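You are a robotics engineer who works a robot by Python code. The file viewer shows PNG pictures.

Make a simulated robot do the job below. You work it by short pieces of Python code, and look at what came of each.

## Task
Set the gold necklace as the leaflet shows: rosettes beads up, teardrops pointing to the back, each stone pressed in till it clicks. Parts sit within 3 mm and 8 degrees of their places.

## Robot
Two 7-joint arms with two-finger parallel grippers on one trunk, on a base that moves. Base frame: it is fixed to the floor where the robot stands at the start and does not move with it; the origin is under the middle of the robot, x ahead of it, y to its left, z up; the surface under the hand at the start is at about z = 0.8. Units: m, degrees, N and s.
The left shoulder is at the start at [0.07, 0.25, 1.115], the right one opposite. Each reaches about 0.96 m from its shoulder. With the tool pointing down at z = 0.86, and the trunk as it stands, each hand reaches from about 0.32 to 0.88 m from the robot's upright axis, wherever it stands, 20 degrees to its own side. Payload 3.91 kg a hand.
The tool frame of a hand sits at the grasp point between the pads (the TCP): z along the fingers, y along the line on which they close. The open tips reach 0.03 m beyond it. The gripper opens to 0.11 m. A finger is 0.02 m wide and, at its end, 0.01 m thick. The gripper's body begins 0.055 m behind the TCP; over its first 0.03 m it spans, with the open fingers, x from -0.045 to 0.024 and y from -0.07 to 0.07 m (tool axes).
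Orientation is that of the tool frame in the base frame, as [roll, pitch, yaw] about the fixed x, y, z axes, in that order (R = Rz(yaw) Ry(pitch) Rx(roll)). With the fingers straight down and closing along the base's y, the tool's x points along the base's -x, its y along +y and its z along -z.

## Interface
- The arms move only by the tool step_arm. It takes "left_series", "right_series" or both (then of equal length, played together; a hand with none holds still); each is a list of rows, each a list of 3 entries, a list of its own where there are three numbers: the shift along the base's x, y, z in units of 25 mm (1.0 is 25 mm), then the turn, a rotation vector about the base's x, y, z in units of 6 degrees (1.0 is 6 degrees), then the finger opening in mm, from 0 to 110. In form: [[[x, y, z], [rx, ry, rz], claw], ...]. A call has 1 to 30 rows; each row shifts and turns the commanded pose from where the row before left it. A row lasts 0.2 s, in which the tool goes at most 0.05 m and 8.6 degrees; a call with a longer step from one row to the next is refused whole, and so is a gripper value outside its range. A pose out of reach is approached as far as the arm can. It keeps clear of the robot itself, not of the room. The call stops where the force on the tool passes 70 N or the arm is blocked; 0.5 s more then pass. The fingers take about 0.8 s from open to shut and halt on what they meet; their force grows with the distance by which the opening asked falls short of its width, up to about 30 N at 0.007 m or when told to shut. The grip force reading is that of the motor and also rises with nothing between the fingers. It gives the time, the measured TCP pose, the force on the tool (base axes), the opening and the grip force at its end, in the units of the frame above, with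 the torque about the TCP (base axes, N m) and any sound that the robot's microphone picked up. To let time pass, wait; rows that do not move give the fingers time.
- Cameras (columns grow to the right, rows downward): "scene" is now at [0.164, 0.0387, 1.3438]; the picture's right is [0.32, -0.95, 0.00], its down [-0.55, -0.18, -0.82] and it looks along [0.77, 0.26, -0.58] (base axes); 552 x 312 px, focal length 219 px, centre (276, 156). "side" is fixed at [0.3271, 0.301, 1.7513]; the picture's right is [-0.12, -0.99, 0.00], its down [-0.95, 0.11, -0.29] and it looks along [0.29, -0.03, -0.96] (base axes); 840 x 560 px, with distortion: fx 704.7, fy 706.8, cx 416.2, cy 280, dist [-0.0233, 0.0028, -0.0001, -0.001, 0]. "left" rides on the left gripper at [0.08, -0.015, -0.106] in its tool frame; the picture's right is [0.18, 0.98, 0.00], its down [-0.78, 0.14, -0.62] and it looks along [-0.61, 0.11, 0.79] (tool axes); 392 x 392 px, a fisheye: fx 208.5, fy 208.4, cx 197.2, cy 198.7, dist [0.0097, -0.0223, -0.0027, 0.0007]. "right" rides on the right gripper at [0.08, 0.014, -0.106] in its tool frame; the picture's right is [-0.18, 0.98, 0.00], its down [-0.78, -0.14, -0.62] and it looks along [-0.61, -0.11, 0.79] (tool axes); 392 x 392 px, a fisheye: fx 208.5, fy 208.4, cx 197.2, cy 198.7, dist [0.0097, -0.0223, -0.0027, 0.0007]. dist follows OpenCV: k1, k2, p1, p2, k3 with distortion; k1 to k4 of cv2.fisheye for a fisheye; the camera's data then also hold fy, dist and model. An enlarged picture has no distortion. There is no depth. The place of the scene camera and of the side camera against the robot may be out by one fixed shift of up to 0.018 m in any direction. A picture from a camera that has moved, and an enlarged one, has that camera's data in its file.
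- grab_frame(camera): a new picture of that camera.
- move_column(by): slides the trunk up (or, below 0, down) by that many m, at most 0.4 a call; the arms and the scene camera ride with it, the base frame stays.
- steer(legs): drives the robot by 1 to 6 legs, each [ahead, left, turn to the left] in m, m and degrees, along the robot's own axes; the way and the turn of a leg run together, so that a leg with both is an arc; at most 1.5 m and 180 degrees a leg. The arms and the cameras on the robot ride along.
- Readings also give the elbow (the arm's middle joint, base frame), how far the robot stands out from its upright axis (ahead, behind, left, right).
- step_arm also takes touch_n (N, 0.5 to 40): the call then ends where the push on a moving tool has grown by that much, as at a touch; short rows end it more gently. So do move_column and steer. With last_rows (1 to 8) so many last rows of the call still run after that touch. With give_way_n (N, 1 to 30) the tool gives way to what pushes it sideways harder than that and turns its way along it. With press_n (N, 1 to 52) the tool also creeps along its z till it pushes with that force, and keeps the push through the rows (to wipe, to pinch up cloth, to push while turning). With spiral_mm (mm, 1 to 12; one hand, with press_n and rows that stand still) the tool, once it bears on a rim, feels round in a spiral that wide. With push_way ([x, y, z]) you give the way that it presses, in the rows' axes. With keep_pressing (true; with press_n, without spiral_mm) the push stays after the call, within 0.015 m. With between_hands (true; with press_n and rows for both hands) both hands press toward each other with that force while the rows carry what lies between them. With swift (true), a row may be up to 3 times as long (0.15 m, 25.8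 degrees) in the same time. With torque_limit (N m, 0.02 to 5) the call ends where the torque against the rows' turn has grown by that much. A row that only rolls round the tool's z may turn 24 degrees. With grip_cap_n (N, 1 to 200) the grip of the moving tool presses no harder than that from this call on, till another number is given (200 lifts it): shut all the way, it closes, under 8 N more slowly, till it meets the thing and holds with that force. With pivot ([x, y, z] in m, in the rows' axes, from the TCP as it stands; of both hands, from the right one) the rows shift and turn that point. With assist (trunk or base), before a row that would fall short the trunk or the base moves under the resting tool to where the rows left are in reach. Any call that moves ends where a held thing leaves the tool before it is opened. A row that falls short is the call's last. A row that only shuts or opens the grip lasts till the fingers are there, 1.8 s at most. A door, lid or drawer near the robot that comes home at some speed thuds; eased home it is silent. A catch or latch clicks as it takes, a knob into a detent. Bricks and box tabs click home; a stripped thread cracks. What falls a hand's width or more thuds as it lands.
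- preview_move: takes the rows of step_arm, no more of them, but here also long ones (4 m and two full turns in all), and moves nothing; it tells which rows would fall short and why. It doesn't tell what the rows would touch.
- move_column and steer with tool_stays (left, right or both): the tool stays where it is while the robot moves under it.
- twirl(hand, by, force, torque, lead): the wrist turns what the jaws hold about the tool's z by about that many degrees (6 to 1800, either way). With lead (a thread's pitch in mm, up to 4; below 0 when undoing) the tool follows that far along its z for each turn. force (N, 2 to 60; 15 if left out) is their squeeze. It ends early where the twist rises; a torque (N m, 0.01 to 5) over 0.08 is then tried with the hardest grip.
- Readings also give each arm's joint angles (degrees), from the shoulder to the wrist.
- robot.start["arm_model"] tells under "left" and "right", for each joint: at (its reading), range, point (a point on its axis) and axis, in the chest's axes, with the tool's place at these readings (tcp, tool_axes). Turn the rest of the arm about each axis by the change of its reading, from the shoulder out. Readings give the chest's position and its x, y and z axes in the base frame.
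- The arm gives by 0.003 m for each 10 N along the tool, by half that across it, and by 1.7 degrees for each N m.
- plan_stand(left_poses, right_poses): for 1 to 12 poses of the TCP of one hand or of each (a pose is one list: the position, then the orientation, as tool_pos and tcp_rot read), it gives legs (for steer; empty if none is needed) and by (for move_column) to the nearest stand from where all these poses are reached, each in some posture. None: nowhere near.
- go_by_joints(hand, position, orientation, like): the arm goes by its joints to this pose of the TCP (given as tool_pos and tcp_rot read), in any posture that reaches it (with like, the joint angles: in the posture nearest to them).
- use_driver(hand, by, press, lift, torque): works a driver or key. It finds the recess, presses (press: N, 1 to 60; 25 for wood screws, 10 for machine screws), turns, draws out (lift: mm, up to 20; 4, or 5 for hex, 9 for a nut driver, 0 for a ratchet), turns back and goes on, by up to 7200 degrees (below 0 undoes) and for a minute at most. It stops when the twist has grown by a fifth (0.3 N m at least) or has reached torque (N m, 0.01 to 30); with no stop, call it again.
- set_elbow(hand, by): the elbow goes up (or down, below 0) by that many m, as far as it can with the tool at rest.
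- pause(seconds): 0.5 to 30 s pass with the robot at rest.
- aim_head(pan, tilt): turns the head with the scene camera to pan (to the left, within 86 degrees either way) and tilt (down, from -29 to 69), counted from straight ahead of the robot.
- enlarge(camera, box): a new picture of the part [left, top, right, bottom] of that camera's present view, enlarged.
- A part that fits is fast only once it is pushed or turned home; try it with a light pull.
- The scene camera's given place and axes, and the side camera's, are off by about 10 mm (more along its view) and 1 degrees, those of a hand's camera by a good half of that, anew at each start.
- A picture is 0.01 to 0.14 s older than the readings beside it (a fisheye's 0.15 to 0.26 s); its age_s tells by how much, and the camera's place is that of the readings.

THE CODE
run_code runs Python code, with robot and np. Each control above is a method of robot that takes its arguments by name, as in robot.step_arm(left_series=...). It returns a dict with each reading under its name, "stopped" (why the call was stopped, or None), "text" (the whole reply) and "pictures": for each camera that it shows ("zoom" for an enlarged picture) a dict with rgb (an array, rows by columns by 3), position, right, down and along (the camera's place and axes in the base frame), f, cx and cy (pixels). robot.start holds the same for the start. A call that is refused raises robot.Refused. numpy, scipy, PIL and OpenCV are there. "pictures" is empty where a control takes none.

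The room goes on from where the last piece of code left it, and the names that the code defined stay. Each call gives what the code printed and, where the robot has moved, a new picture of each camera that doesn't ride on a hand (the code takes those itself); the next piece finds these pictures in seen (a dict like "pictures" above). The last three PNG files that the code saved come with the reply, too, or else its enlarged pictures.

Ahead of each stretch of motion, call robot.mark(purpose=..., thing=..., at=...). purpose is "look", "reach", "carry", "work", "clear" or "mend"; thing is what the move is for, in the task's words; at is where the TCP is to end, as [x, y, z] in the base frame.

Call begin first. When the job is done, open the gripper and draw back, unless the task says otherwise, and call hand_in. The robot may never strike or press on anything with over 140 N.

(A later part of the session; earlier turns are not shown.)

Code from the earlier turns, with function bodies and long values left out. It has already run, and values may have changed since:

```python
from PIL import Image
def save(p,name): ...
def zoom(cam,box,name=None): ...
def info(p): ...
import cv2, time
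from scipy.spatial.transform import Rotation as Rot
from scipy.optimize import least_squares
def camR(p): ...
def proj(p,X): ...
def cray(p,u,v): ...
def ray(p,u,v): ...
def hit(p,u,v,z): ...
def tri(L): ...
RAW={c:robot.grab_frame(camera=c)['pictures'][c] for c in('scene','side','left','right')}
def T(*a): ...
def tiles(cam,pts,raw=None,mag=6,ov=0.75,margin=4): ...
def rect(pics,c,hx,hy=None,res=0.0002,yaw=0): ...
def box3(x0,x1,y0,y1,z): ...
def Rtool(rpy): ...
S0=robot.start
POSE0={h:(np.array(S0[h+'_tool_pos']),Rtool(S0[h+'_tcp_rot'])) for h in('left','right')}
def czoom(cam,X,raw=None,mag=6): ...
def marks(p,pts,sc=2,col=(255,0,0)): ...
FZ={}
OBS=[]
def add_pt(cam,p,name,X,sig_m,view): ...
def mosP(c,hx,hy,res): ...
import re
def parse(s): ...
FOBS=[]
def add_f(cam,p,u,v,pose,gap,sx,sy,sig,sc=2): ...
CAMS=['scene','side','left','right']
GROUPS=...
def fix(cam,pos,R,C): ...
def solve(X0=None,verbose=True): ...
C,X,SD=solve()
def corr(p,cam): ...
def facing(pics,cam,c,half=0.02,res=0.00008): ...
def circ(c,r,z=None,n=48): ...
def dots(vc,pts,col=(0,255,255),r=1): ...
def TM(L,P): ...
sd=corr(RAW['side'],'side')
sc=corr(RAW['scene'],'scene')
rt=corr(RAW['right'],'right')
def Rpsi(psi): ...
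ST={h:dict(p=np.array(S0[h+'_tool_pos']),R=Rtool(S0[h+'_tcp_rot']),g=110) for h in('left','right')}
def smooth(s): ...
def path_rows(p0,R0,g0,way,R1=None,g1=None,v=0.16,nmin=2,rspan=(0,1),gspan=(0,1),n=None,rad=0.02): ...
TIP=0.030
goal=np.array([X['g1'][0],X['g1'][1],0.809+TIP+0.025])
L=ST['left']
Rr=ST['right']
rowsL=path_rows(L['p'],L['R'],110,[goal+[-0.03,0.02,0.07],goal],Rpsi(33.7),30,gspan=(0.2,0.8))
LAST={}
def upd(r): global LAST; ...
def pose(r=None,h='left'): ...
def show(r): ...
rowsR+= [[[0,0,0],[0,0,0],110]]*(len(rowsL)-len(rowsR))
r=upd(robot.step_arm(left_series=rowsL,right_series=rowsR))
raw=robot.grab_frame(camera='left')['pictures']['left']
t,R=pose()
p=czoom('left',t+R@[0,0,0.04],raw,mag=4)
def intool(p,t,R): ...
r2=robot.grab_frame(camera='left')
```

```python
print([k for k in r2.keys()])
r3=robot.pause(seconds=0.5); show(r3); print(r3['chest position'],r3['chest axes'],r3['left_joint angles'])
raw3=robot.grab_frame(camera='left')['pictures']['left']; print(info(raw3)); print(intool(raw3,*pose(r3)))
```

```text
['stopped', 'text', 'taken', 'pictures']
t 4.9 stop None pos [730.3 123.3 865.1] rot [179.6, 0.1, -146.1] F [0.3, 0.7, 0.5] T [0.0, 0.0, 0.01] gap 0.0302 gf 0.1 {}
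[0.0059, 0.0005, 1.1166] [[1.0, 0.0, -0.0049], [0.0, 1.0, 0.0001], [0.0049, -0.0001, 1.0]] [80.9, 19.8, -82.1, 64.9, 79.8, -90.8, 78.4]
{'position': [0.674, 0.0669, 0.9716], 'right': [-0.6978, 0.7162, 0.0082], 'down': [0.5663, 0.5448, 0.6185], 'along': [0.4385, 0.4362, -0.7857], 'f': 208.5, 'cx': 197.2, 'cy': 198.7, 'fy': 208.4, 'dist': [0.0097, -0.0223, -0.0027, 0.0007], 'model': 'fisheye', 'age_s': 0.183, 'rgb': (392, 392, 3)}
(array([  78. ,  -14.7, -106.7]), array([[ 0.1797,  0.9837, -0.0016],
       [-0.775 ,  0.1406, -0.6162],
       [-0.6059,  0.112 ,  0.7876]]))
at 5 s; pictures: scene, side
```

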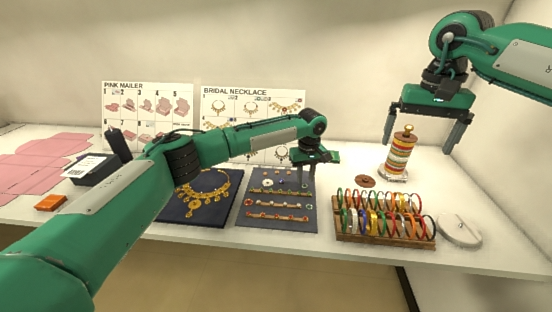

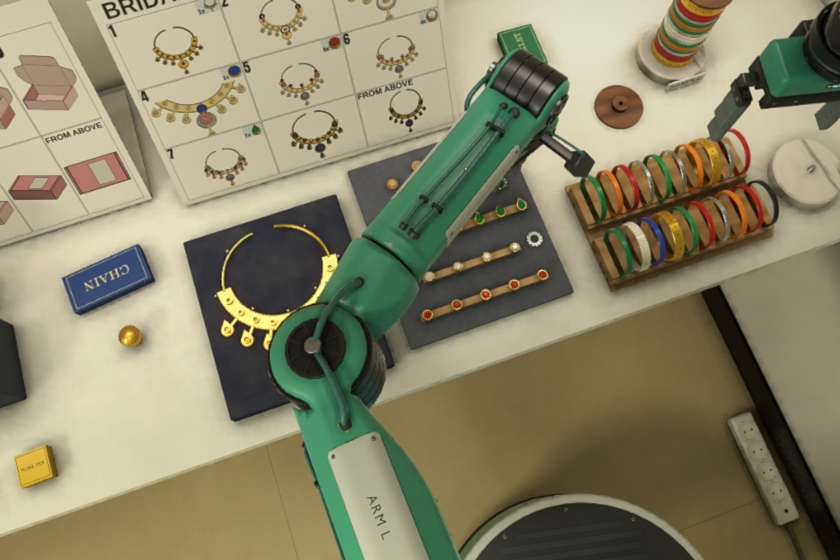

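```python
upd(r3); raw1=raw3; POSE1=pose(r3)
V1=tiles('left',box3(0.57,0.79,0.07,0.27,0.815),raw1,mag=4); print(len(V1))
def montage(pics,names,half=0.013,res=0.0001,cols=6,Xs=None,cam=None,cross=True):
    Xs=Xs or X; ims=[]; Ps={}
    pp=[corr(p,cam) for p in pics] if cam else pics
    for n in names:
        im,P=rect(pp,Xs[n],half,res=res); Ps[n]=P; im=im.copy(); s=im.shape[0]
        cv2.putText(im,n,(3,14),cv2.FONT_HERSHEY_SIMPLEX,0.5,(255,255,0),1)
        if cross:
            c=(s-1)//2
            for a,b in(((c-5,c),(c+5,c)),((c,c-5),(c,c+5))): cv2.line(im,a,b,(0,255,255),1)
        ims.append(im)
    while len(ims)%cols: ims.append(np.zeros_like(ims[0]))
    return np.vstack([np.hstack(ims[i:i+cols]) for i in range(0,len(ims),cols)]),Ps
names1=['g1','g2','sapph','W2','W3','Q3','Q2','Q1','R4','R3','R2','E6','E5','E4','E3','E2']
im,Ps=montage(V1,names1,cols=4,cam='left'); Image.fromarray(im).save('a.png')
t,R=POSE1; ims=[]
for s in(-1,1):
    p=czoom('left',t+R@[0,s*0.017,0.025],raw1); FZ['left1',s]=p; ims.append(marks(p,[]))
Image.fromarray(np.hstack(ims)).save('b.png')
sc1=robot.grab_frame(camera='scene')['pictures']['scene']
p=czoom('scene',t+R@[0,0,0.025],sc1); FZ['scene1']=p
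Image.fromarray(marks(corr(p,'scene'),[t+R@[sx*.0098,sy*(0.0151+.0009),.0296] for sx in(-1,1) for sy in(-1,1)]+[X[n] for n in('g1','sapph','E5','E4','W3')],sc=2)).save('c.png')
```

```text
16
at 5 s; pictures: a.png, b.png, c.png
```

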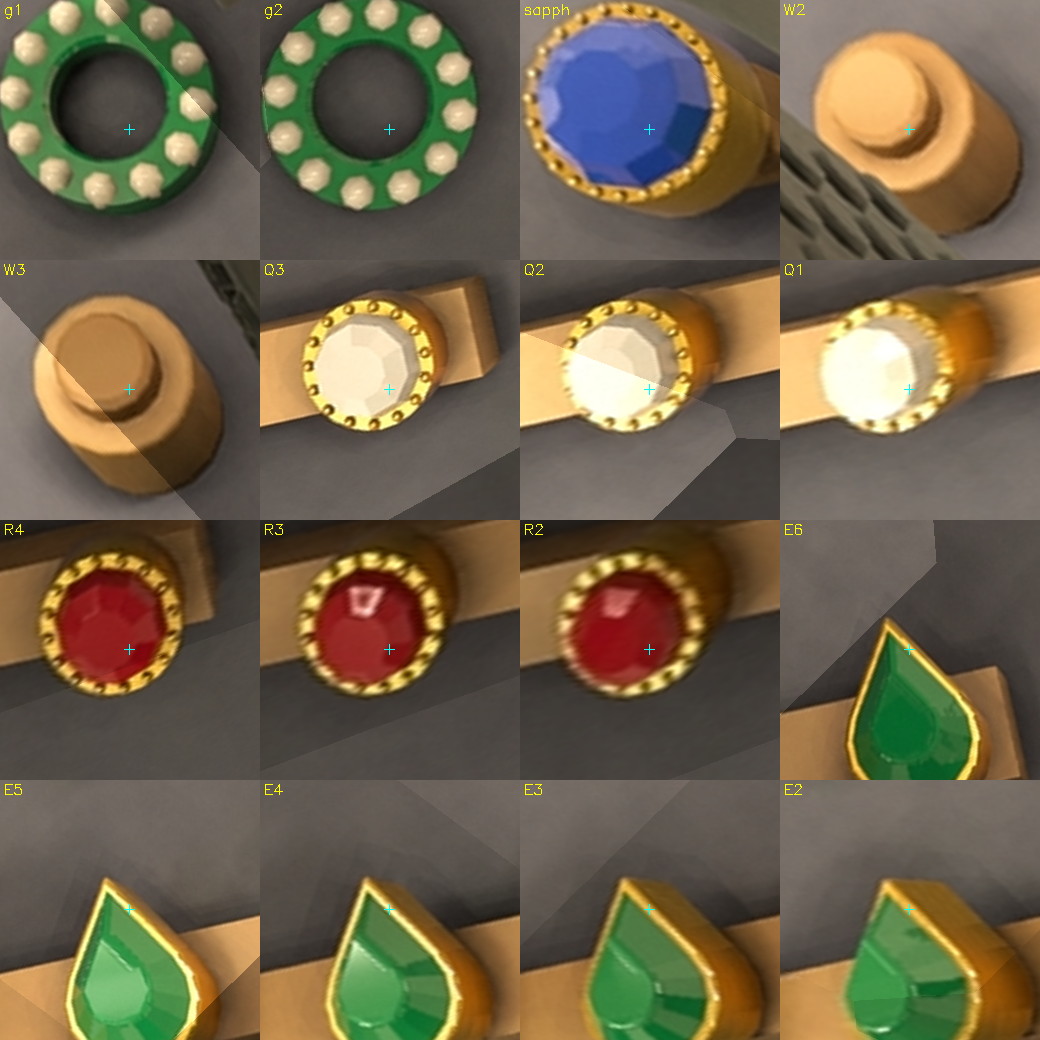

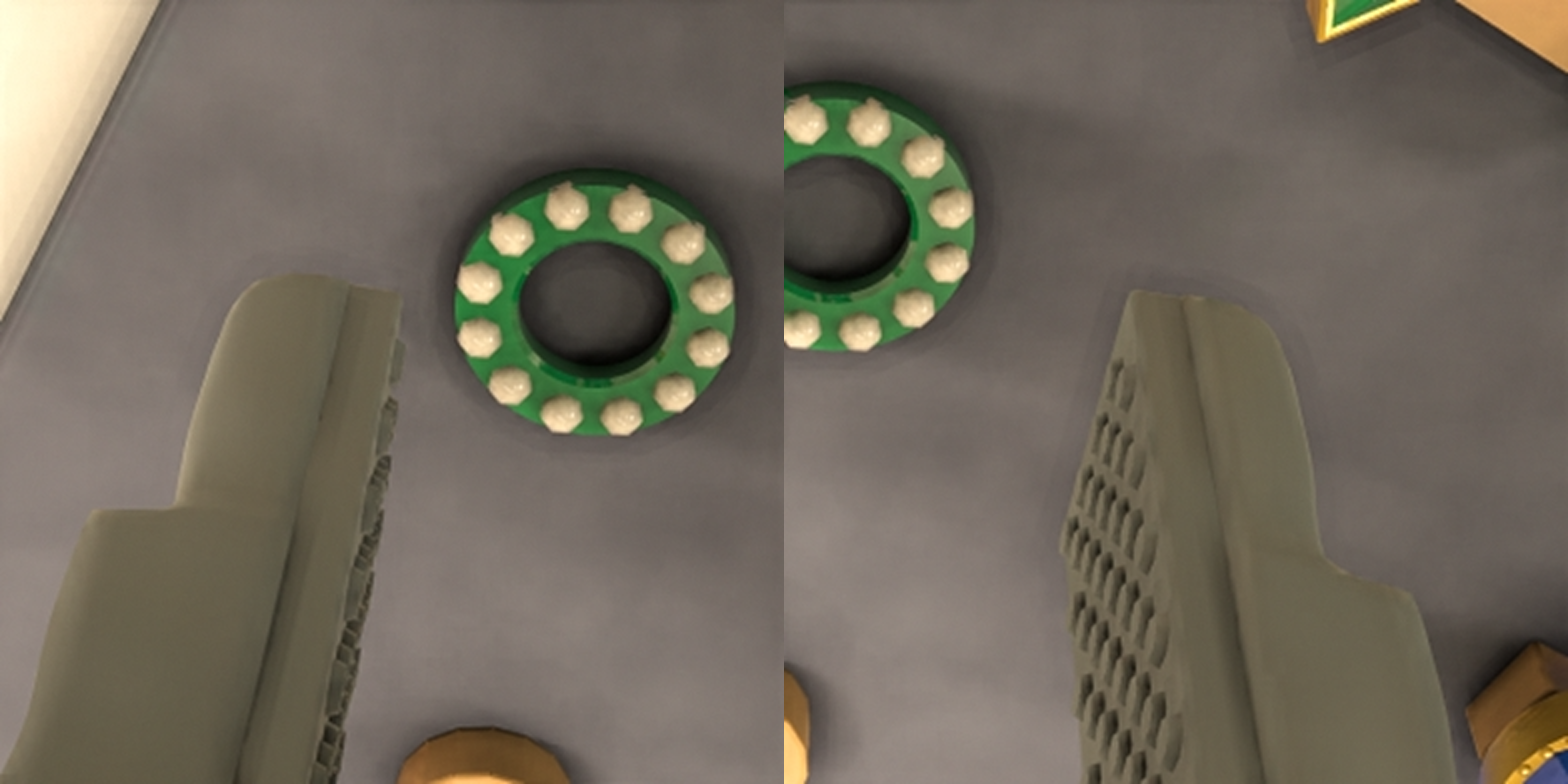

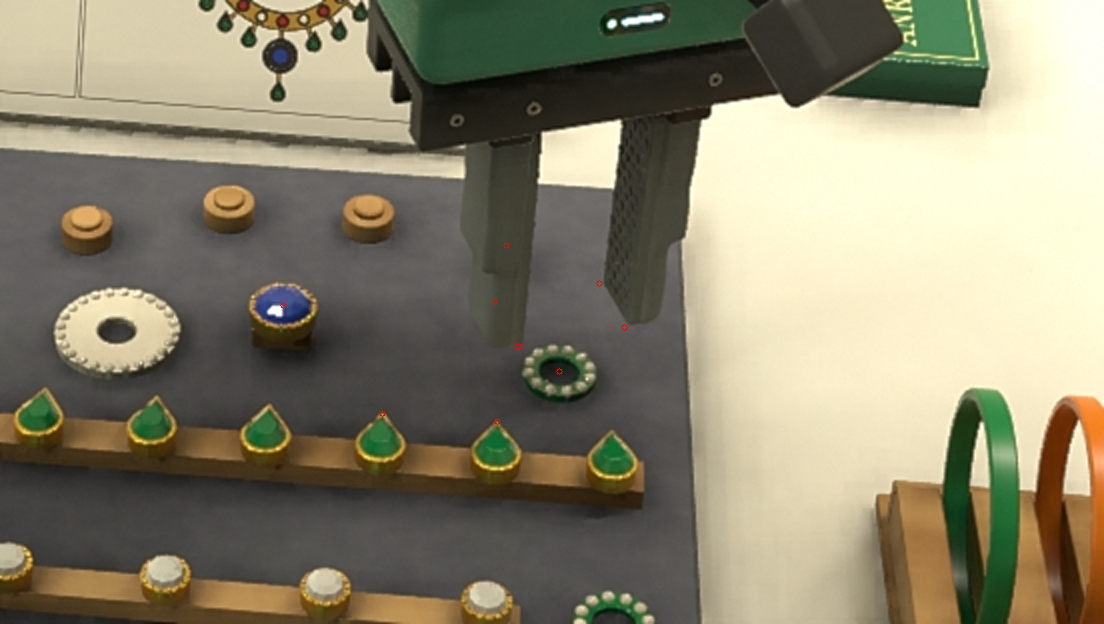

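```python
VIEWS={'scene0':dict(cam='scene',pos=RAW['scene']['position'],R=camR(RAW['scene'])),'side0':dict(cam='side',pos=RAW['side']['position'],R=camR(RAW['side'])),
 'left0':dict(cam='left',pos=RAW['left']['position'],R=camR(RAW['left']),tcp=POSE0['left']),'right0':dict(cam='right',pos=RAW['right']['position'],R=camR(RAW['right']),tcp=POSE0['right']),
 'left1':dict(cam='left',pos=raw1['position'],R=camR(raw1),tcp=POSE1),'scene1':dict(cam='scene',pos=sc1['position'],R=camR(sc1))}
O2=[(o[6],o[4],o[3],o[5]) for o in OBS]   # view,name,dir,sigma
def addo(view,pc,name,Xp,sig):
    d=camR(pc)@(Xp-pc['position']); n=np.linalg.norm(d); O2.append((view,name,d/n,sig/n))
pk=parse("g1 (107,102) g2 (371,101) sapph (625,101) W2 (878,95) W3 (105,360) Q3 (369,365) Q2 (627,366) Q1 (887,367) R4 (111,623) R3 (370,624) R2 (629,625) E6 (887,619) E5 (106,877) E4 (365,877) E3 (623,877) E2 (883,879)")
pc=corr(raw1,'left')
for n,(u,v) in pk.items(): addo('left1',pc,n,Ps[n](u%260,v%260),0.0002)
def dpx(p,u,v,sc=2): return cray(p,(u+.5)/sc-.5,(v+.5)/sc-.5)
for n,(u,v) in parse("g1 (559,372) sapph (282,307) E6 (612,430) E5 (497,422) E4 (382,413) E3 (268,404) E2 (156,395) E1 (45,387) white (117,329) W3 (369,207) W2 (230,196) W1 (87,216) Q3 (487,602) Q2 (325,589) Q1 (165,576)").items():
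    O2.append(('scene1',n,dpx(FZ['scene1'],u,v),0.0005))
F2=[] # view seen from, view of the hand, gap, sx, sy, dir, sigma
for cam,p_,R_,d,ps,gap,sx,sy,s in FOBS:
    h='left' if ps is POSE0['left'] else 'right'; F2.append((cam+'0',h+'0',gap,sx,sy,d,s))
F2.append(('left1','left1',0.0302,1,-1,dpx(FZ['left1',-1],403,291),0.001))
F2.append(('left1','left1',0.0302,1,1,dpx(FZ['left1',1],1130-784,290),0.001))
F2.append(('left1','left1',0.0302,-1,1,dpx(FZ['left1',1],1060-784,548),0.0015))
F2.append(('scene1','left1',0.0302,1,-1,dpx(FZ['scene1'],631,323),0.001))
F2.append(('scene1','left1',0.0302,-1,-1,dpx(FZ['scene1'],605,283),0.001))
F2.append(('scene1','left1',0.0302,1,1,dpx(FZ['scene1'],523,343),0.0015))
NOM={'left':(np.array([.08,-.0147,-.106]),camR(RAW['left'])@POSE0['left'][1]),'right':(np.array([.08,.0143,-.106]),camR(RAW['right'])@POSE0['right'][1])}
def rv(w): return Rot.from_rotvec(w).as_matrix()
def solve2(X0,verbose=True):
    vs=list(VIEWS); names=sorted({o[1] for o in O2}); idx={n:i for i,n in enumerate(names)}; nv=len(vs)
    vi=np.array([vs.index(o[0]) for o in O2]); pi=np.array([idx[o[1]] for o in O2]); ds=np.array([o[2] for o in O2]); sg=np.array([o[3] for o in O2])
    k0=24+3+6*nv
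    def unpack(x):
        c=x[:24].reshape(4,6); dv=x[27:k0].reshape(nv,6); cams=[]; tc={}; M={}
        dC=Rot.from_rotvec(c[:,:3]).as_matrix(); dV=Rot.from_rotvec(dv[:,:3]).as_matrix()
        for h in('left','right'):
            k=CAMS.index(h); M[h]=(NOM[h][0]+c[k,3:],dC[k]@NOM[h][1])
        for i,v in enumerate(vs):
            V=VIEWS[v]; k=CAMS.index(V['cam'])
            if 'tcp' in V:
                t=V['tcp'][0]+dv[i,3:]; R=dV[i]@V['tcp'][1]; tc[v]=(t,R); m=M[V['cam']]; cams.append((t+R@m[0],m[1]@R.T))
            else: cams.append((V['pos']+V['R'].T@c[k,3:]+dv[i,3:],dC[k]@V['R']@dV[i].T))
        return c,dv,cams,tc,M
    def res(x,parts=False):
        c,dv,cams,tc,M=unpack(x); fg=x[24:27]; Xp=x[k0:].reshape(-1,3)
        po=np.array([a for a,b in cams]); Rs=np.array([b for a,b in cams])
        v=np.einsum('nij,nj->ni',Rs[vi],Xp[pi]-po[vi]); n=np.linalg.norm(v,axis=1); e=v/n[:,None]-ds; r=[(e/sg[:,None]).ravel()]; fe=[]
        for a,b,gap,sx,sy,d,s in F2:
            i=vs.index(a); t,R=tc[b]; w=Rs[i]@(t+R@[sx*fg[0],sy*(gap/2+fg[1]),fg[2]]-po[i]); nn=np.linalg.norm(w); r.append((w/nn-d)/s); fe.append(np.linalg.norm(w-nn*d))
        r.append((c/np.array([[.012]*3+[.01]*3]*2+[[.007]*3+[.005]*3]*2)).ravel())
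        r.append((dv/np.array([[.0012]*3+[.0008]*3])).ravel())
        r.append((fg-[.01,0,.03])/[.001,.001,.0005])
        for g in GROUPS:
            z=Xp[[idx[n] for n in g if n in idx],2]; r.append((z-z.mean())/0.00015)
        if parts: return n*np.linalg.norm(e,axis=1),np.array(fe)
        return np.concatenate(r)
    x0=np.r_[np.zeros(24),.01,0,.03,np.zeros(6*nv),np.array([X0[n] for n in names]).ravel()]
    s=least_squares(res,x0,loss='soft_l1',f_scale=2,x_scale=0.001); x=s.x
    c,dv,cams,tc,M=unpack(x); Xn={n:x[k0+3*i:k0+3*i+3] for n,i in idx.items()}
    sd=np.sqrt(np.diag(np.linalg.inv(s.jac.T@s.jac))); e,fe=res(x,True)
    if verbose:
        for i,cn in enumerate(CAMS): print(cn,'rot',np.degrees(c[i,:3]).round(2),'pos',(c[i,3:]*1000).round(1),'sd',np.degrees(sd[6*i:6*i+3]).round(2),(sd[6*i+3:6*i+6]*1000).round(1))
        print('finger',(x[24:27]*1000).round(2),'res',(fe*1000).round(2))
        for i,vw in enumerate(vs):
            m=vi==i; print(vw,m.sum(),'rms',(1000*np.sqrt((e[m]**2).mean())).round(2),'max',(1000*e[m].max()).round(2),'dv',np.degrees(dv[i,:3]).round(2),(dv[i,3:]*1000).round(1))
    return dict(X=Xn,M=M,C={cn:c[i] for i,cn in enumerate(CAMS)},tc=tc,fg=x[24:27],cams=dict(zip(vs,cams)))
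B=solve2(X); Xold=X; X=B['X']
for n in('g1','g2','white','R0','R4','B0','B8','M','C0'): print(n,(X[n]*1000).round(1))
print(np.linalg.norm(X['R0']-X['R4']),np.linalg.norm(X['E0']-X['E6']))
```

```text
scene rot [-0.54  0.34  0.15] pos [ 3.9 13.3  2.9] sd [0.14 0.13 0.09] [1.6 1.7 1.4]
side rot [-0.14 -0.5  -0.22] pos [-0.6 10.9  8.9] sd [0.22 0.2  0.11] [3.3 3.6 1.9]
left rot [0.42 0.29 0.26] pos [2.4 2.9 2. ] sd [0.13 0.11 0.08] [0.4 0.3 0.7]
right rot [ 0.12  0.09 -0.34] pos [-2.4 -3.9 11.7] sd [0.13 0.11 0.09] [0.4 0.3 0.7]
finger [ 9.9   0.73 29.85] res [0.22 0.31 0.21 0.32 0.14 0.17 0.13 0.16 0.22 0.56 0.55 0.78 0.22 0.06
 0.8  1.32 1.59 0.45]
scene0 58 rms 0.24 max 0.67 dv [-0.01 -0.02  0.08] [-0.5 -0.6  0.1]
side0 53 rms 0.2 max 0.39 dv [-0. -0. -0.] [-0.   0.  -0.1]
left0 43 rms 0.22 max 0.48 dv [-0.    0.    0.05] [-0.2  0.4  0.2]
right0 53 rms 0.18 max 0.4 dv [ 0.   -0.   -0.01] [ 0.1  0.1 -0.3]
left1 16 rms 0.11 max 0.24 dv [ 0.01 -0.02 -0.03] [ 0.2 -0.6  0.3]
scene1 15 rms 19.3 max 44.0 dv [ 0.01  0.02 -0.07] [ 0.4  0.6 -0.2]
g1 [733.9 122.9 809.6]
g2 [643.3  87.6 809.6]
white [709.3 251.6 809.7]
R0 [550.3 252.  820.4]
R4 [587.   87.9 820.4]
B0 [601.2 515.  825.7]
B8 [631.5 375.7 825.6]
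M [528.4 426.1 829. ]
C0 [615.  531.4 821.4]
0.16814852787907336 0.19196379774858877
at 5 s; pictures: none, as the robot has not moved
```

```python
O2=[((o[0],'W%d'%(int(o[1][1])-1),o[2],o[3]) if o[0]=='scene1' and o[1][0]=='W' else o) for o in O2]
B=solve2(X); X=B['X']
for n in('g1','g2','white','R0','R4','B0','B8','M','C0'): print(n,(X[n]*1000).round(1))
print(np.linalg.norm(X['R0']-X['R4']),np.linalg.norm(X['E0']-X['E6']))
def handcam(p,t,R,h='left'):
    m=B['M'][h]; q=dict(p); q['position']=t+R@m[0]; q['right'],q['down'],q['along']=m[1]@R.T; return q
def fixedcam(p,cam):
    q=dict(p); pos,R=fix(cam,np.array(p['position']),camR(p),B['C']); q['position']=pos; q['right'],q['down'],q['along']=R; return q
def facing2(ps,c,half=0.02,res=0.00008):
    o=ps[0]['position']; a=np.array(c)-o; D=np.linalg.norm(a); a/=D
    r=np.cross(a,[0,0,1.]); r/=np.linalg.norm(r); d=np.cross(a,r); n=int(2*half/res)
    vc=dict(position=o,right=r,down=d,along=a,f=D/res,cx=(n-1)/2,cy=(n-1)/2)
    U,V=np.meshgrid(np.arange(n),np.arange(n)); Xs=(np.array(c)+res*((U-vc['cx'])[...,None]*r+(V-vc['cy'])[...,None]*d)).reshape(-1,3)
    img=np.zeros((n,n,3),np.uint8); best=np.zeros((n,n))
    for p in ps:
        H,W=p['rgb'].shape[:2]; uv=proj(p,Xs).reshape(n,n,2).astype(np.float32)
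        m=np.minimum(np.minimum(uv[...,0],W-1-uv[...,0]),np.minimum(uv[...,1],H-1-uv[...,1])); sel=m>best
        if sel.any(): img[sel]=cv2.remap(p['rgb'],uv[...,0],uv[...,1],cv2.INTER_CUBIC)[sel]; best[sel]=m[sel]
    vc['rgb']=img; return vc
t,R=B['tc']['left1']; ps=[handcam(p,t,R) for p in V1+[FZ['left1',-1]]]
v1=facing2([ps[-1]],X['g1'],0.016,0.00005); dots(v1,circ(X['g1'],.0107,n=24)); dots(v1,circ(X['g1'],.0107,X['g1'][2]-.002,n=24),(255,0,255)); dots(v1,circ(X['g1'],.006,n=24))
v2=facing2(ps,X['white'],0.024,0.000075); dots(v2,circ(X['white'],.0185,n=24)); dots(v2,circ(X['white'],.0185,X['white'][2]-.002,n=24),(255,0,255)); dots(v2,circ(X['white'],.006,n=24))
Image.fromarray(np.hstack([v1['rgb'][:639,:639],v2['rgb'][:639,:639]])).save('a.png')
```

```text
scene rot [-0.57  0.47  0.21] pos [ 5.4 13.6  3. ] sd [0.13 0.13 0.09] [1.6 1.6 1.4]
side rot [-0.1  -0.47 -0.22] pos [-0.2 10.4  8.7] sd [0.22 0.2  0.11] [3.3 3.6 1.9]
left rot [0.39 0.26 0.24] pos [2.3 2.9 2. ] sd [0.13 0.11 0.08] [0.4 0.3 0.7]
right rot [ 0.14  0.08 -0.35] pos [-2.4 -3.9 11.7] sd [0.13 0.11 0.09] [0.4 0.3 0.7]
finger [ 9.9   0.72 29.85] res [0.21 0.29 0.21 0.34 0.13 0.18 0.14 0.16 0.07 0.71 0.44 0.58 0.23 0.06
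 0.78 1.16 1.06 0.39]
scene0 58 rms 0.21 max 0.53 dv [ 0.02 -0.   -0.02] [-0.4 -0.1  0.1]
side0 53 rms 0.19 max 0.4 dv [-0. -0. -0.] [-0.   0.  -0.1]
left0 43 rms 0.23 max 0.54 dv [-0.01 -0.02  0.05] [-0.2  0.4  0.4]
right0 53 rms 0.18 max 0.4 dv [ 0.01 -0.   -0.01] [ 0.   0.2 -0.4]
left1 16 rms 0.08 max 0.12 dv [-0.    0.   -0.03] [ 0.2 -0.5  0.2]
scene1 15 rms 0.27 max 0.47 dv [-0.02 -0.    0.02] [ 0.4  0.1 -0.2]
g1 [733.9 123.  809.6]
g2 [643.3  87.7 809.6]
white [709.2 251.7 809.7]
R0 [550.3 251.9 820.5]
R4 [587.   87.9 820.5]
B0 [601.3 515.1 825.7]
B8 [631.6 375.7 825.7]
M [528.5 426.1 829. ]
C0 [615.  531.5 821.4]
0.16808171963094395 0.1919014203783995
at 5 s; pictures: a.png
```

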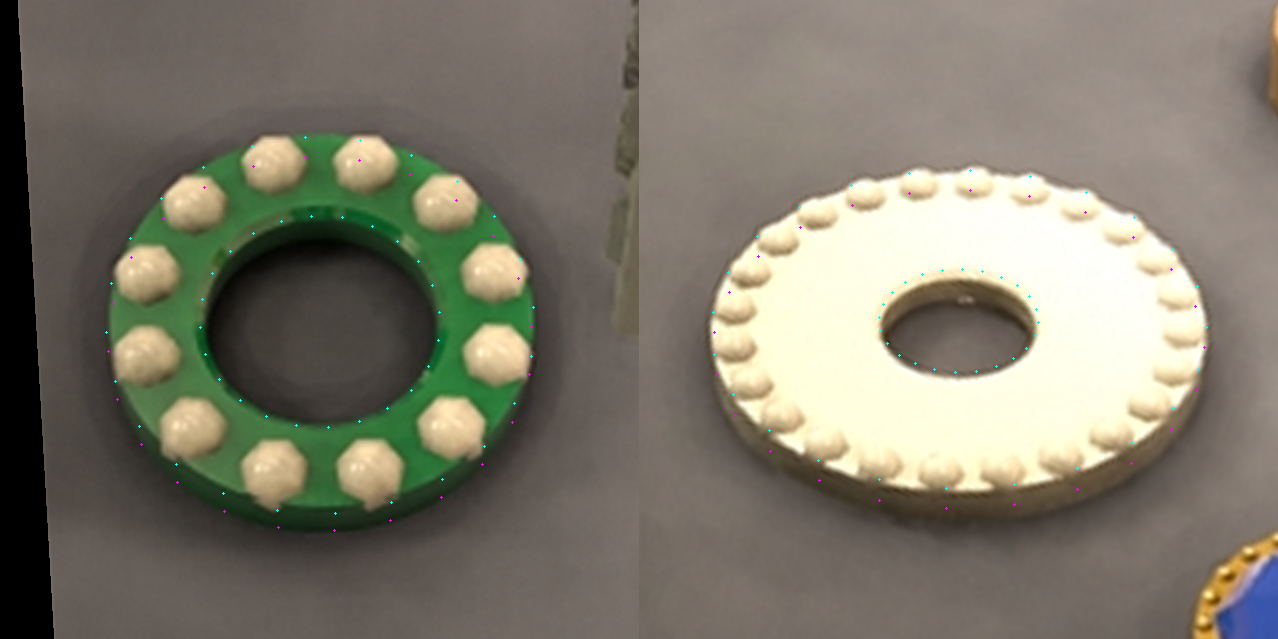

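```python
TIP=0.02985
def step(rows,**k):
    r=upd(robot.step_arm(left_series=rows,**k)); show(r)
    extra=[l for l in r['text'].split('\n') if not re.match(r'(time_s|left_|right_|left joints|right joints|trunk|robot x|stands|chest|head pan)',l)]
    if extra: print('   >>',extra)
    return r
def still(g,n=1): return [[[0,0,0],[0,0,0],float(g)] for _ in range(n)]
def dz_rows(dz,n,g): return [[[0,0,dz/n/0.025],[0,0,0],float(g)] for _ in range(n)]
t,R=B['tc']['left1']
goal=np.array([X['g1'][0],X['g1'][1],0.8072+TIP+0.002])
robot.mark(purpose='reach',thing='green rosette',at=(goal-[0,0,.002]).tolist())
rows=path_rows(t,R,30,[goal+[0,0,0.012],goal],Rpsi(33.7),30,n=4)+dz_rows(-0.004,8,30)
r=step(rows,touch_n=1.5)
print(goal)
```

```text
t 7.3 stop stopped in row 8 (left hand): the force on the tool changed by as much as was asked; the commanded pose now lies on the row's line, as far along as the tool got pos [734.7 122.6 837.5] rot [180.0, -0.1, -146.1] F [0.1, 0.3, -0.3] T [-0.02, 0.0, -0.03] gap 0.0302 gf 0.1 {}
   >> ["stopped in row 8 (left hand): the force on the tool changed by as much as was asked; the commanded pose now lies on the row's line, as far along as the tool got"]
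[0.73391    0.12298855 0.83905   ]
at 7 s; pictures: scene, side
```

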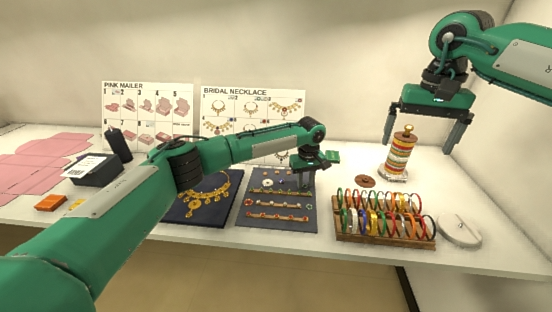

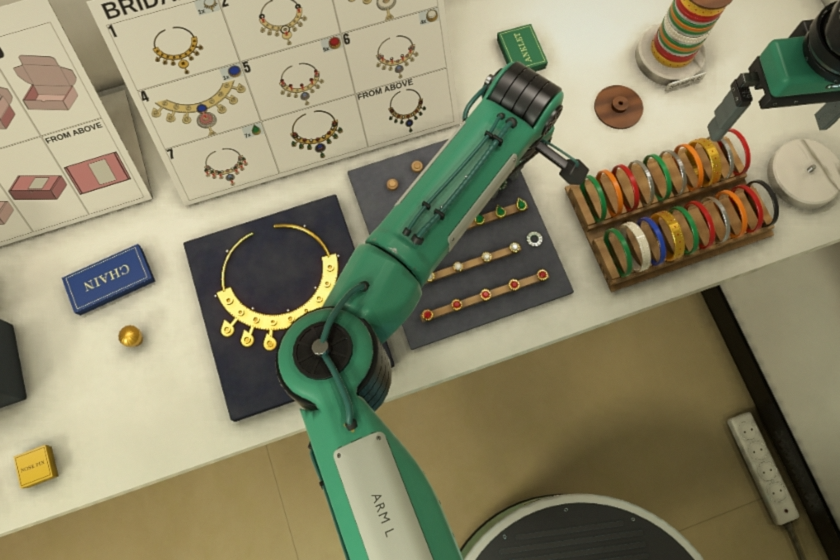

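```python
def fitcirc(im,res,radii,rng=0.003,w=None,mask=None,c0=None):
    """centre (px) that best explains circular edges of these radii"""
    f=cv2.GaussianBlur(np.sqrt(im.astype(np.float32)),(0,0),max(0.00012/res,0.8)); s=im.shape[0]
    gx=cv2.Sobel(f,cv2.CV_32F,1,0); gy=cv2.Sobel(f,cv2.CV_32F,0,1)
    a=np.linspace(0,2*np.pi,90,endpoint=False); ca,sa=np.cos(a),np.sin(a)
    if mask is not None: k=mask(a); ca,sa=ca[k],sa[k]
    def score(cs):
        tot=0
        for j,r in enumerate(radii):
            U=(cs[:,0:1]+r/res*ca).astype(np.float32); V=(cs[:,1:2]+r/res*sa).astype(np.float32)
            GX=cv2.remap(gx,U,V,cv2.INTER_LINEAR); GY=cv2.remap(gy,U,V,cv2.INTER_LINEAR)
            rad=np.linalg.norm(GX*ca[None,:,None]+GY*sa[None,:,None],axis=2); tan=np.linalg.norm(-GX*sa[None,:,None]+GY*ca[None,:,None],axis=2)
            tot=tot+(1 if w is None else w[j])*np.sqrt(np.maximum(rad-0.7*tan,0)).mean(1)
        return tot
    c=np.array([(s-1)/2,(im.shape[0]-1)/2]) if c0 is None else np.array(c0,float)
    for span,stp in((rng/res,1.0),(1.5,0.25)):
        g=np.arange(-span,span+1e-6,stp); cs=c+np.stack(np.meshgrid(g,g),-1).reshape(-1,2); sc_=score(cs); c=cs[sc_.argmax()]
    return c,sc_.max()
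def drawc(im,c,r,col=(0,255,255)):
    for a in np.linspace(0,2*np.pi,32,endpoint=False):
        cv2.circle(im,(int(round(c[0]+r*np.cos(a))),int(round(c[1]+r*np.sin(a)))),1,col,-1)
def hzoom(Xp,mag=6):
    """enlarged hand picture centred on Xp, with calibrated pose from the TCP reading"""
    t,R=pose(); base=handcam(RAW['left'],t,R)
    return handcam(czoom('left',np.array(Xp),base,mag),t,R)
RAD={'g':[.0106,.0061],'white':[.0185,.0059],'red':[.0141,.0061],'sapph':[.0103,.0087],'R':[.00715,.0056],'Q':[.00665,.0052]}
def kind(n): return n if n in RAD else n[0]
def locate(n,Xp=None,radii=None,rng=0.0025,mag=6,p=None,res=0.00008,mask=None):
    Xp=X[n] if Xp is None else Xp; radii=radii or RAD[kind(n)]
    p=p or hzoom(Xp,mag); im,P=rect([p],Xp,max(radii)+rng+0.001,res=res); c,s=fitcirc(im,res,radii,rng,mask=mask); im=im.copy()
    for r in radii: drawc(im,c,r/res)
    cv2.putText(im,n,(3,14),cv2.FONT_HERSHEY_SIMPLEX,0.5,(255,255,0),1)
    return P(*c),s,im,p
def sheet(ims,name,h=360,cols=4):
    ims=[cv2.resize(i,(int(i.shape[1]*h/i.shape[0]),h),interpolation=cv2.INTER_AREA if i.shape[0]>h else cv2.INTER_CUBIC) for i in ims]
    rows=[np.hstack(ims[i:i+cols]) for i in range(0,len(ims),cols)]; W=max(r.shape[1] for r in rows)
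    Image.fromarray(np.vstack([np.pad(r,((0,0),(0,W-r.shape[1]),(0,0))) for r in rows])).save(name)
ims=[]
for n in('g1','g2','Q3','Q2','sapph','R4'):
    Y,s,im,p=locate(n); ims.append(im); print(n,((Y-X[n])*1000).round(2),round(s,2))
    if n=='g1': Image.fromarray(marks(p,[])).save('b.png')
sheet(ims,'a.png',cols=3)
```

```text
g1 [1.26 1.44 0.  ] 3.61
g2 [1.16 1.02 0.  ] 3.95
Q3 [1.18 1.36 0.  ] 4.04
Q2 [1.16 1.24 0.  ] 3.56
sapph [0.9  1.42 0.  ] 3.72
R4 [1.14 1.1  0.  ] 5.1
at 7 s; pictures: b.png, a.png
```

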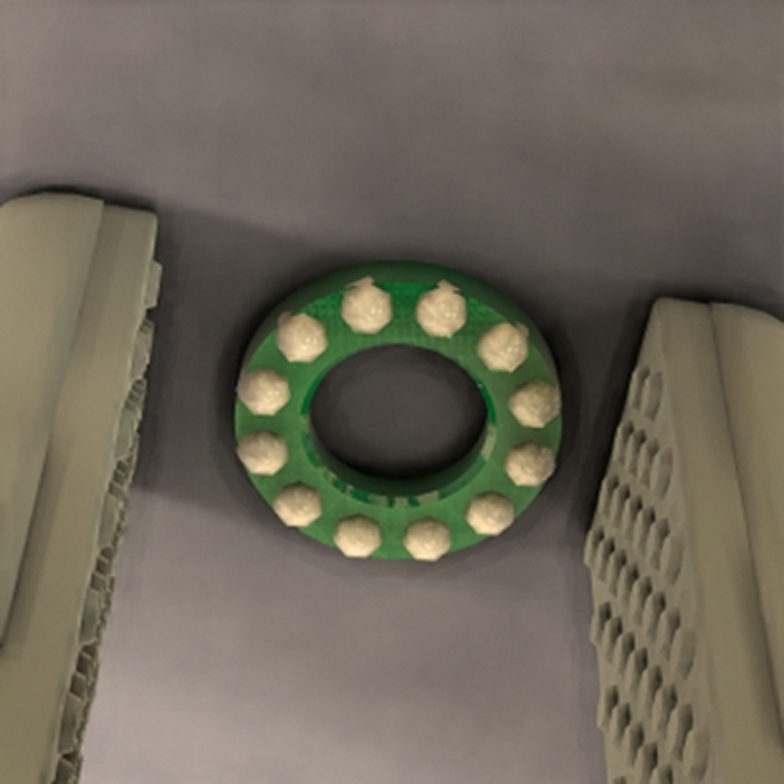

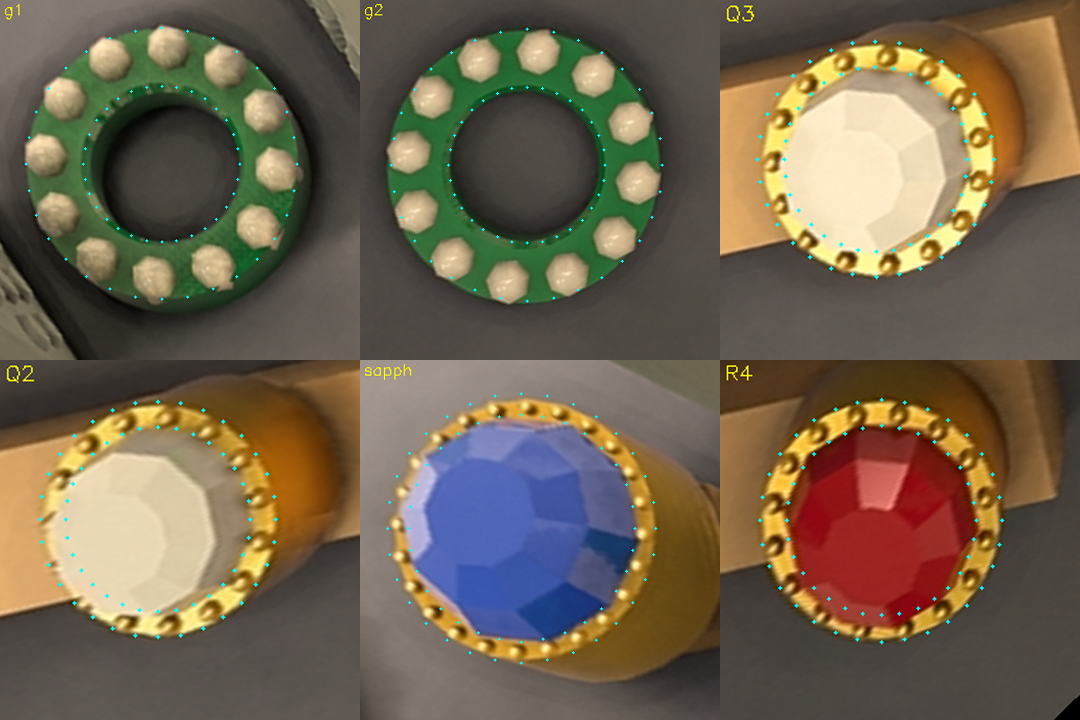

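```python
r=step(still(17.5,1))
if 0.018<r['left_finger_gap']<0.0225 and r['left_finger_force']>4:
    t,R=pose()
    goal=np.array([X['B0'][0],X['B0'][1],X['B0'][2]+TIP+0.008])
    robot.mark(purpose='carry',thing='green rosette',at=[goal[0],goal[1],float(X['C0'][2]+TIP)])
    rows=path_rows(t,R,17.5,[t+[0,0,0.055],goal+[0,0,0.035],goal],Rpsi(33.7),v=0.15,rad=0.012)
    r=step(rows); print(goal,len(rows))
    t,R=pose(); p=hzoom(t+R@[0,0,TIP+0.003],5); Image.fromarray(marks(p,[])).save('b.png')
```

```text
t 8.3 stop None pos [734.6 123.  837.5] rot [179.9, -0.1, -146.6] F [-0.7, 1.0, 0.8] T [0.04, 0.0, 0.04] gap 0.0204 gf 11.9 {}
t 12.7 stop None pos [602.3 514.8 863.7] rot [-179.9, 0.0, -146.1] F [0.5, 0.0, -0.3] T [0.0, 0.0, 0.0] gap 0.0204 gf 11.9 {}
[0.60126241 0.5150903  0.8635245 ] 17
at 13 s; pictures: scene, side, b.png
```

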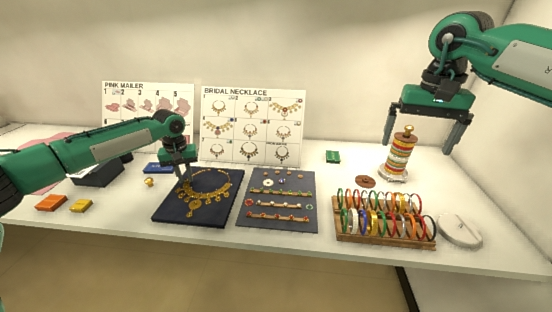

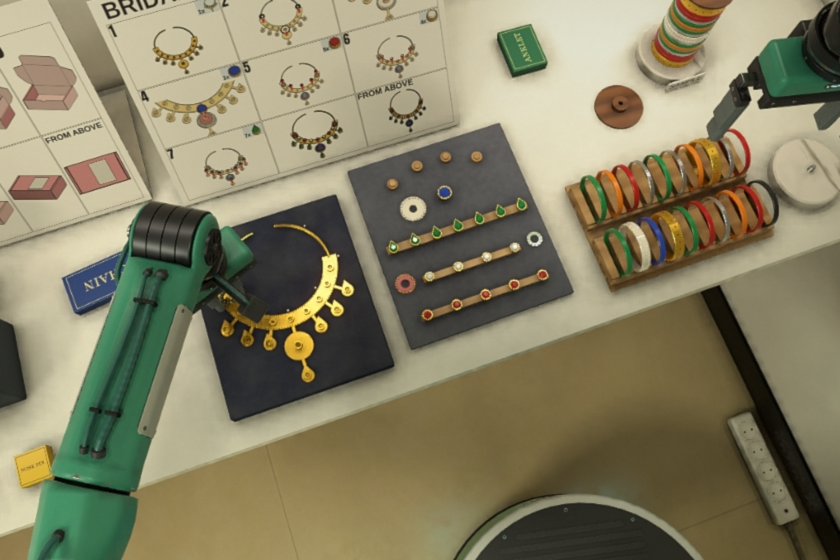

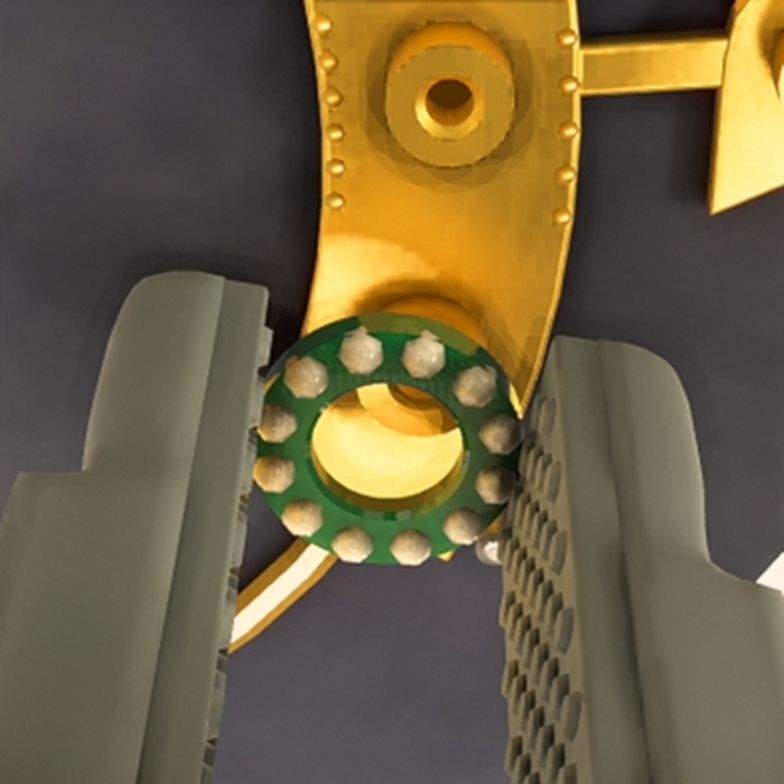

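```python
t,R=pose(); POSE2=(t,R); raw2=robot.grab_frame(camera='left')['pictures']['left']
ims=[]; Z2={}
for n in('B1','B2','B3','B4','B5','B6','B7','D0','D1','D2','M','D3'):
    p=hzoom(X[n]); Z2[n]=p; im,P=rect([p],X[n],0.009,res=0.00005); im=im.copy(); c=((im.shape[0]-1)/2,)*2
    drawc(im,c,0.0025/0.00005); drawc(im,c,0.0045/0.00005); cv2.putText(im,n,(3,14),cv2.FONT_HERSHEY_SIMPLEX,0.5,(255,255,255),1); ims.append(im)
sheet(ims,'a.png')
Y,s,im,p=locate('g1',t+R@[0,0,TIP-0.0023]); print(((Y-t)@R*1000).round(2),((Y-t)*1000).round(2)); sheet([im],'b.png',h=500)
```

```text
[-1.460e+00 -2.000e-02  2.755e+01] [  1.25   0.76 -27.55]
at 13 s; pictures: a.png, b.png
```

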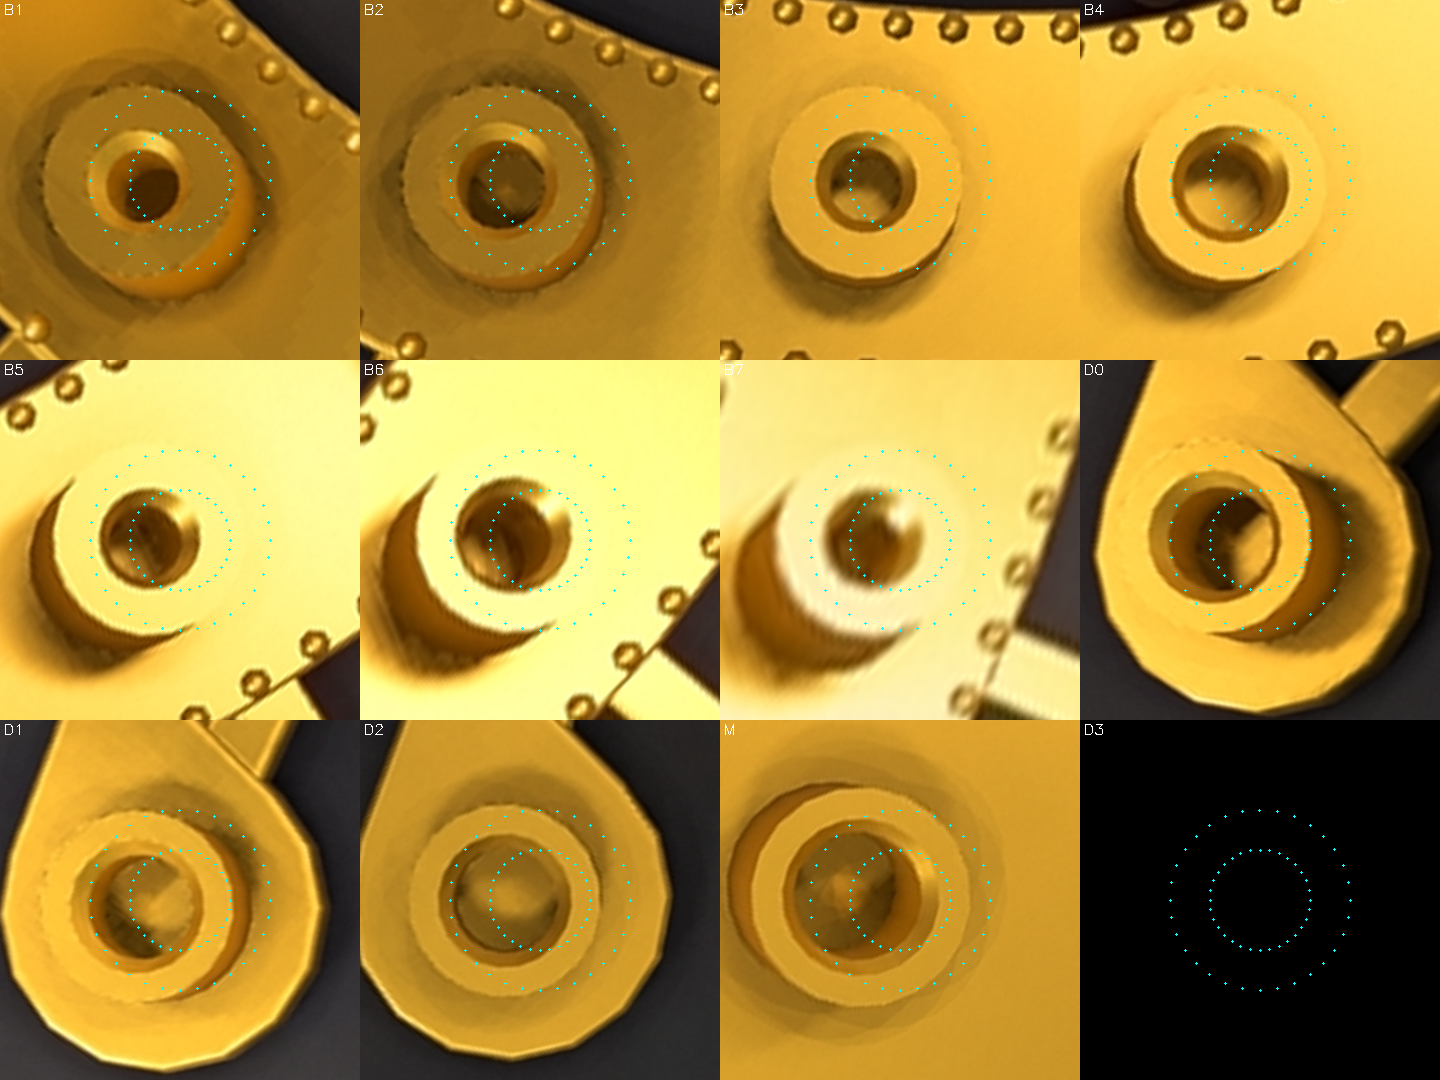

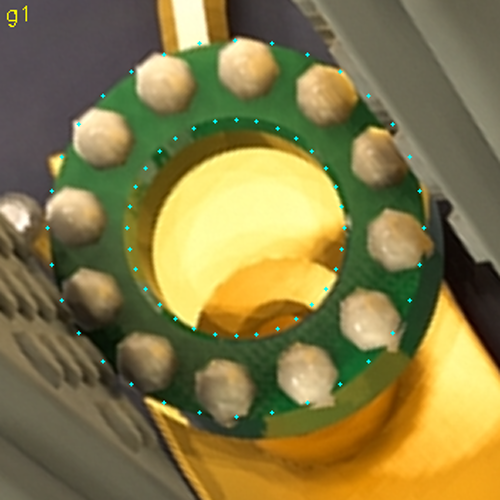

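```python
for i in range(9): RAD['B%d'%i]=[.00475,.0025] if i%2 else [.00475,.00285]
RAD['B0']=RAD['B8']=[.0053,.00285]
RAD['D']=[.00475,.00325]; RAD['M']=[.00545,.0039]; RAD['Q']=[.0065,.0052]; RAD['R']=[.007,.0056]; RAD['sapph']=[.0101,.0086]
def seen_dir(p,Y):
    d=camR(p)@(Y-p['position']); n=np.linalg.norm(d); return d/n,n
ims=[]; VIEWS['left2']=dict(cam='left',pos=raw2['position'],R=camR(raw2),tcp=POSE2)
for n in('B1','B2','B3','B4','B5','B6','B7','D0','D1','D2','M'):
    Y,s,im,p=locate(n,X[n]+[0,.0018,0],p=Z2[n],rng=0.001,res=0.00005); ims.append(im); print(n,((Y-X[n])*1000).round(2),round(s,2))
    d,D=seen_dir(p,Y); O2.append(('left2',n,d,0.00012/D))
sheet(ims,'a.png',h=260)
B=solve2(X); X=B['X']
for n in('g2','white','B0','B1','B8','M','C0'): print(n,(X[n]*1000).round(1))
print([round(1000*np.linalg.norm(X['B%d'%i]-X['B%d'%(i+1)]),2) for i in range(8)])
```

```text
B1 [-0.1   2.08  0.  ] 3.03
B2 [-0.08  2.01  0.  ] 3.06
B3 [-0.13  1.7   0.  ] 4.69
B4 [-0.23  1.49  0.  ] 4.78
B5 [0.04 1.52 0.  ] 5.07
B6 [0.2  1.38 0.  ] 4.71
B7 [0.03 1.36 0.  ] 3.6
D0 [0.14 2.25 0.  ] 4.45
D1 [-0.34  2.13  0.  ] 3.55
D2 [-0.04  1.76  0.  ] 4.15
M [0.14 1.96 0.  ] 4.18
scene rot [-0.58  0.51  0.2 ] pos [ 5.5 13.5  2.4] sd [0.13 0.12 0.09] [1.6 1.7 1.3]
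side rot [-0.07 -0.42 -0.22] pos [0.1 9.8 7.4] sd [0.22 0.2  0.11] [3.3 3.6 1.8]
left rot [0.41 0.23 0.24] pos [2.4 2.7 1.9] sd [0.12 0.1  0.08] [0.4 0.3 0.7]
right rot [ 0.16  0.04 -0.36] pos [-2.3 -4.  11.7] sd [0.13 0.11 0.08] [0.4 0.3 0.7]
finger [ 9.91  0.74 29.85] res [0.2  0.27 0.23 0.34 0.13 0.19 0.14 0.15 0.09 0.7  0.41 0.66 0.23 0.08
 0.78 1.12 1.03 0.37]
scene0 58 rms 0.21 max 0.53 dv [ 0.02 -0.   -0.02] [-0.4 -0.1  0.1]
side0 53 rms 0.19 max 0.41 dv [-0. -0. -0.] [-0.   0.  -0.1]
left0 43 rms 0.25 max 0.54 dv [ 0.   -0.01  0.06] [-0.5  0.8  0.8]
right0 53 rms 0.19 max 0.39 dv [ 0.01 -0.   -0.01] [ 0.   0.2 -0.3]
left1 16 rms 0.08 max 0.12 dv [-0.   -0.   -0.03] [ 0.4 -0.1  0.2]
scene1 15 rms 0.27 max 0.46 dv [-0.02 -0.    0.02] [ 0.4  0.1 -0.2]
left2 11 rms 0.03 max 0.05 dv [-0.   -0.   -0.01] [ 0.1 -0.9 -0.5]
g2 [643.4  88.  809.5]
white [709.4 252.3 809.7]
B0 [601.3 516.  825.7]
B1 [583.2 501.1 825.6]
B8 [631.7 376.4 825.7]
M [528.7 427.1 828.6]
C0 [615.1 532.5 821.4]
[np.float64(23.44), np.float64(23.51), np.float64(23.47), np.float64(23.48), np.float64(23.5), np.float64(23.43), np.float64(23.55), np.float64(23.4)]
at 13 s; pictures: a.png
```

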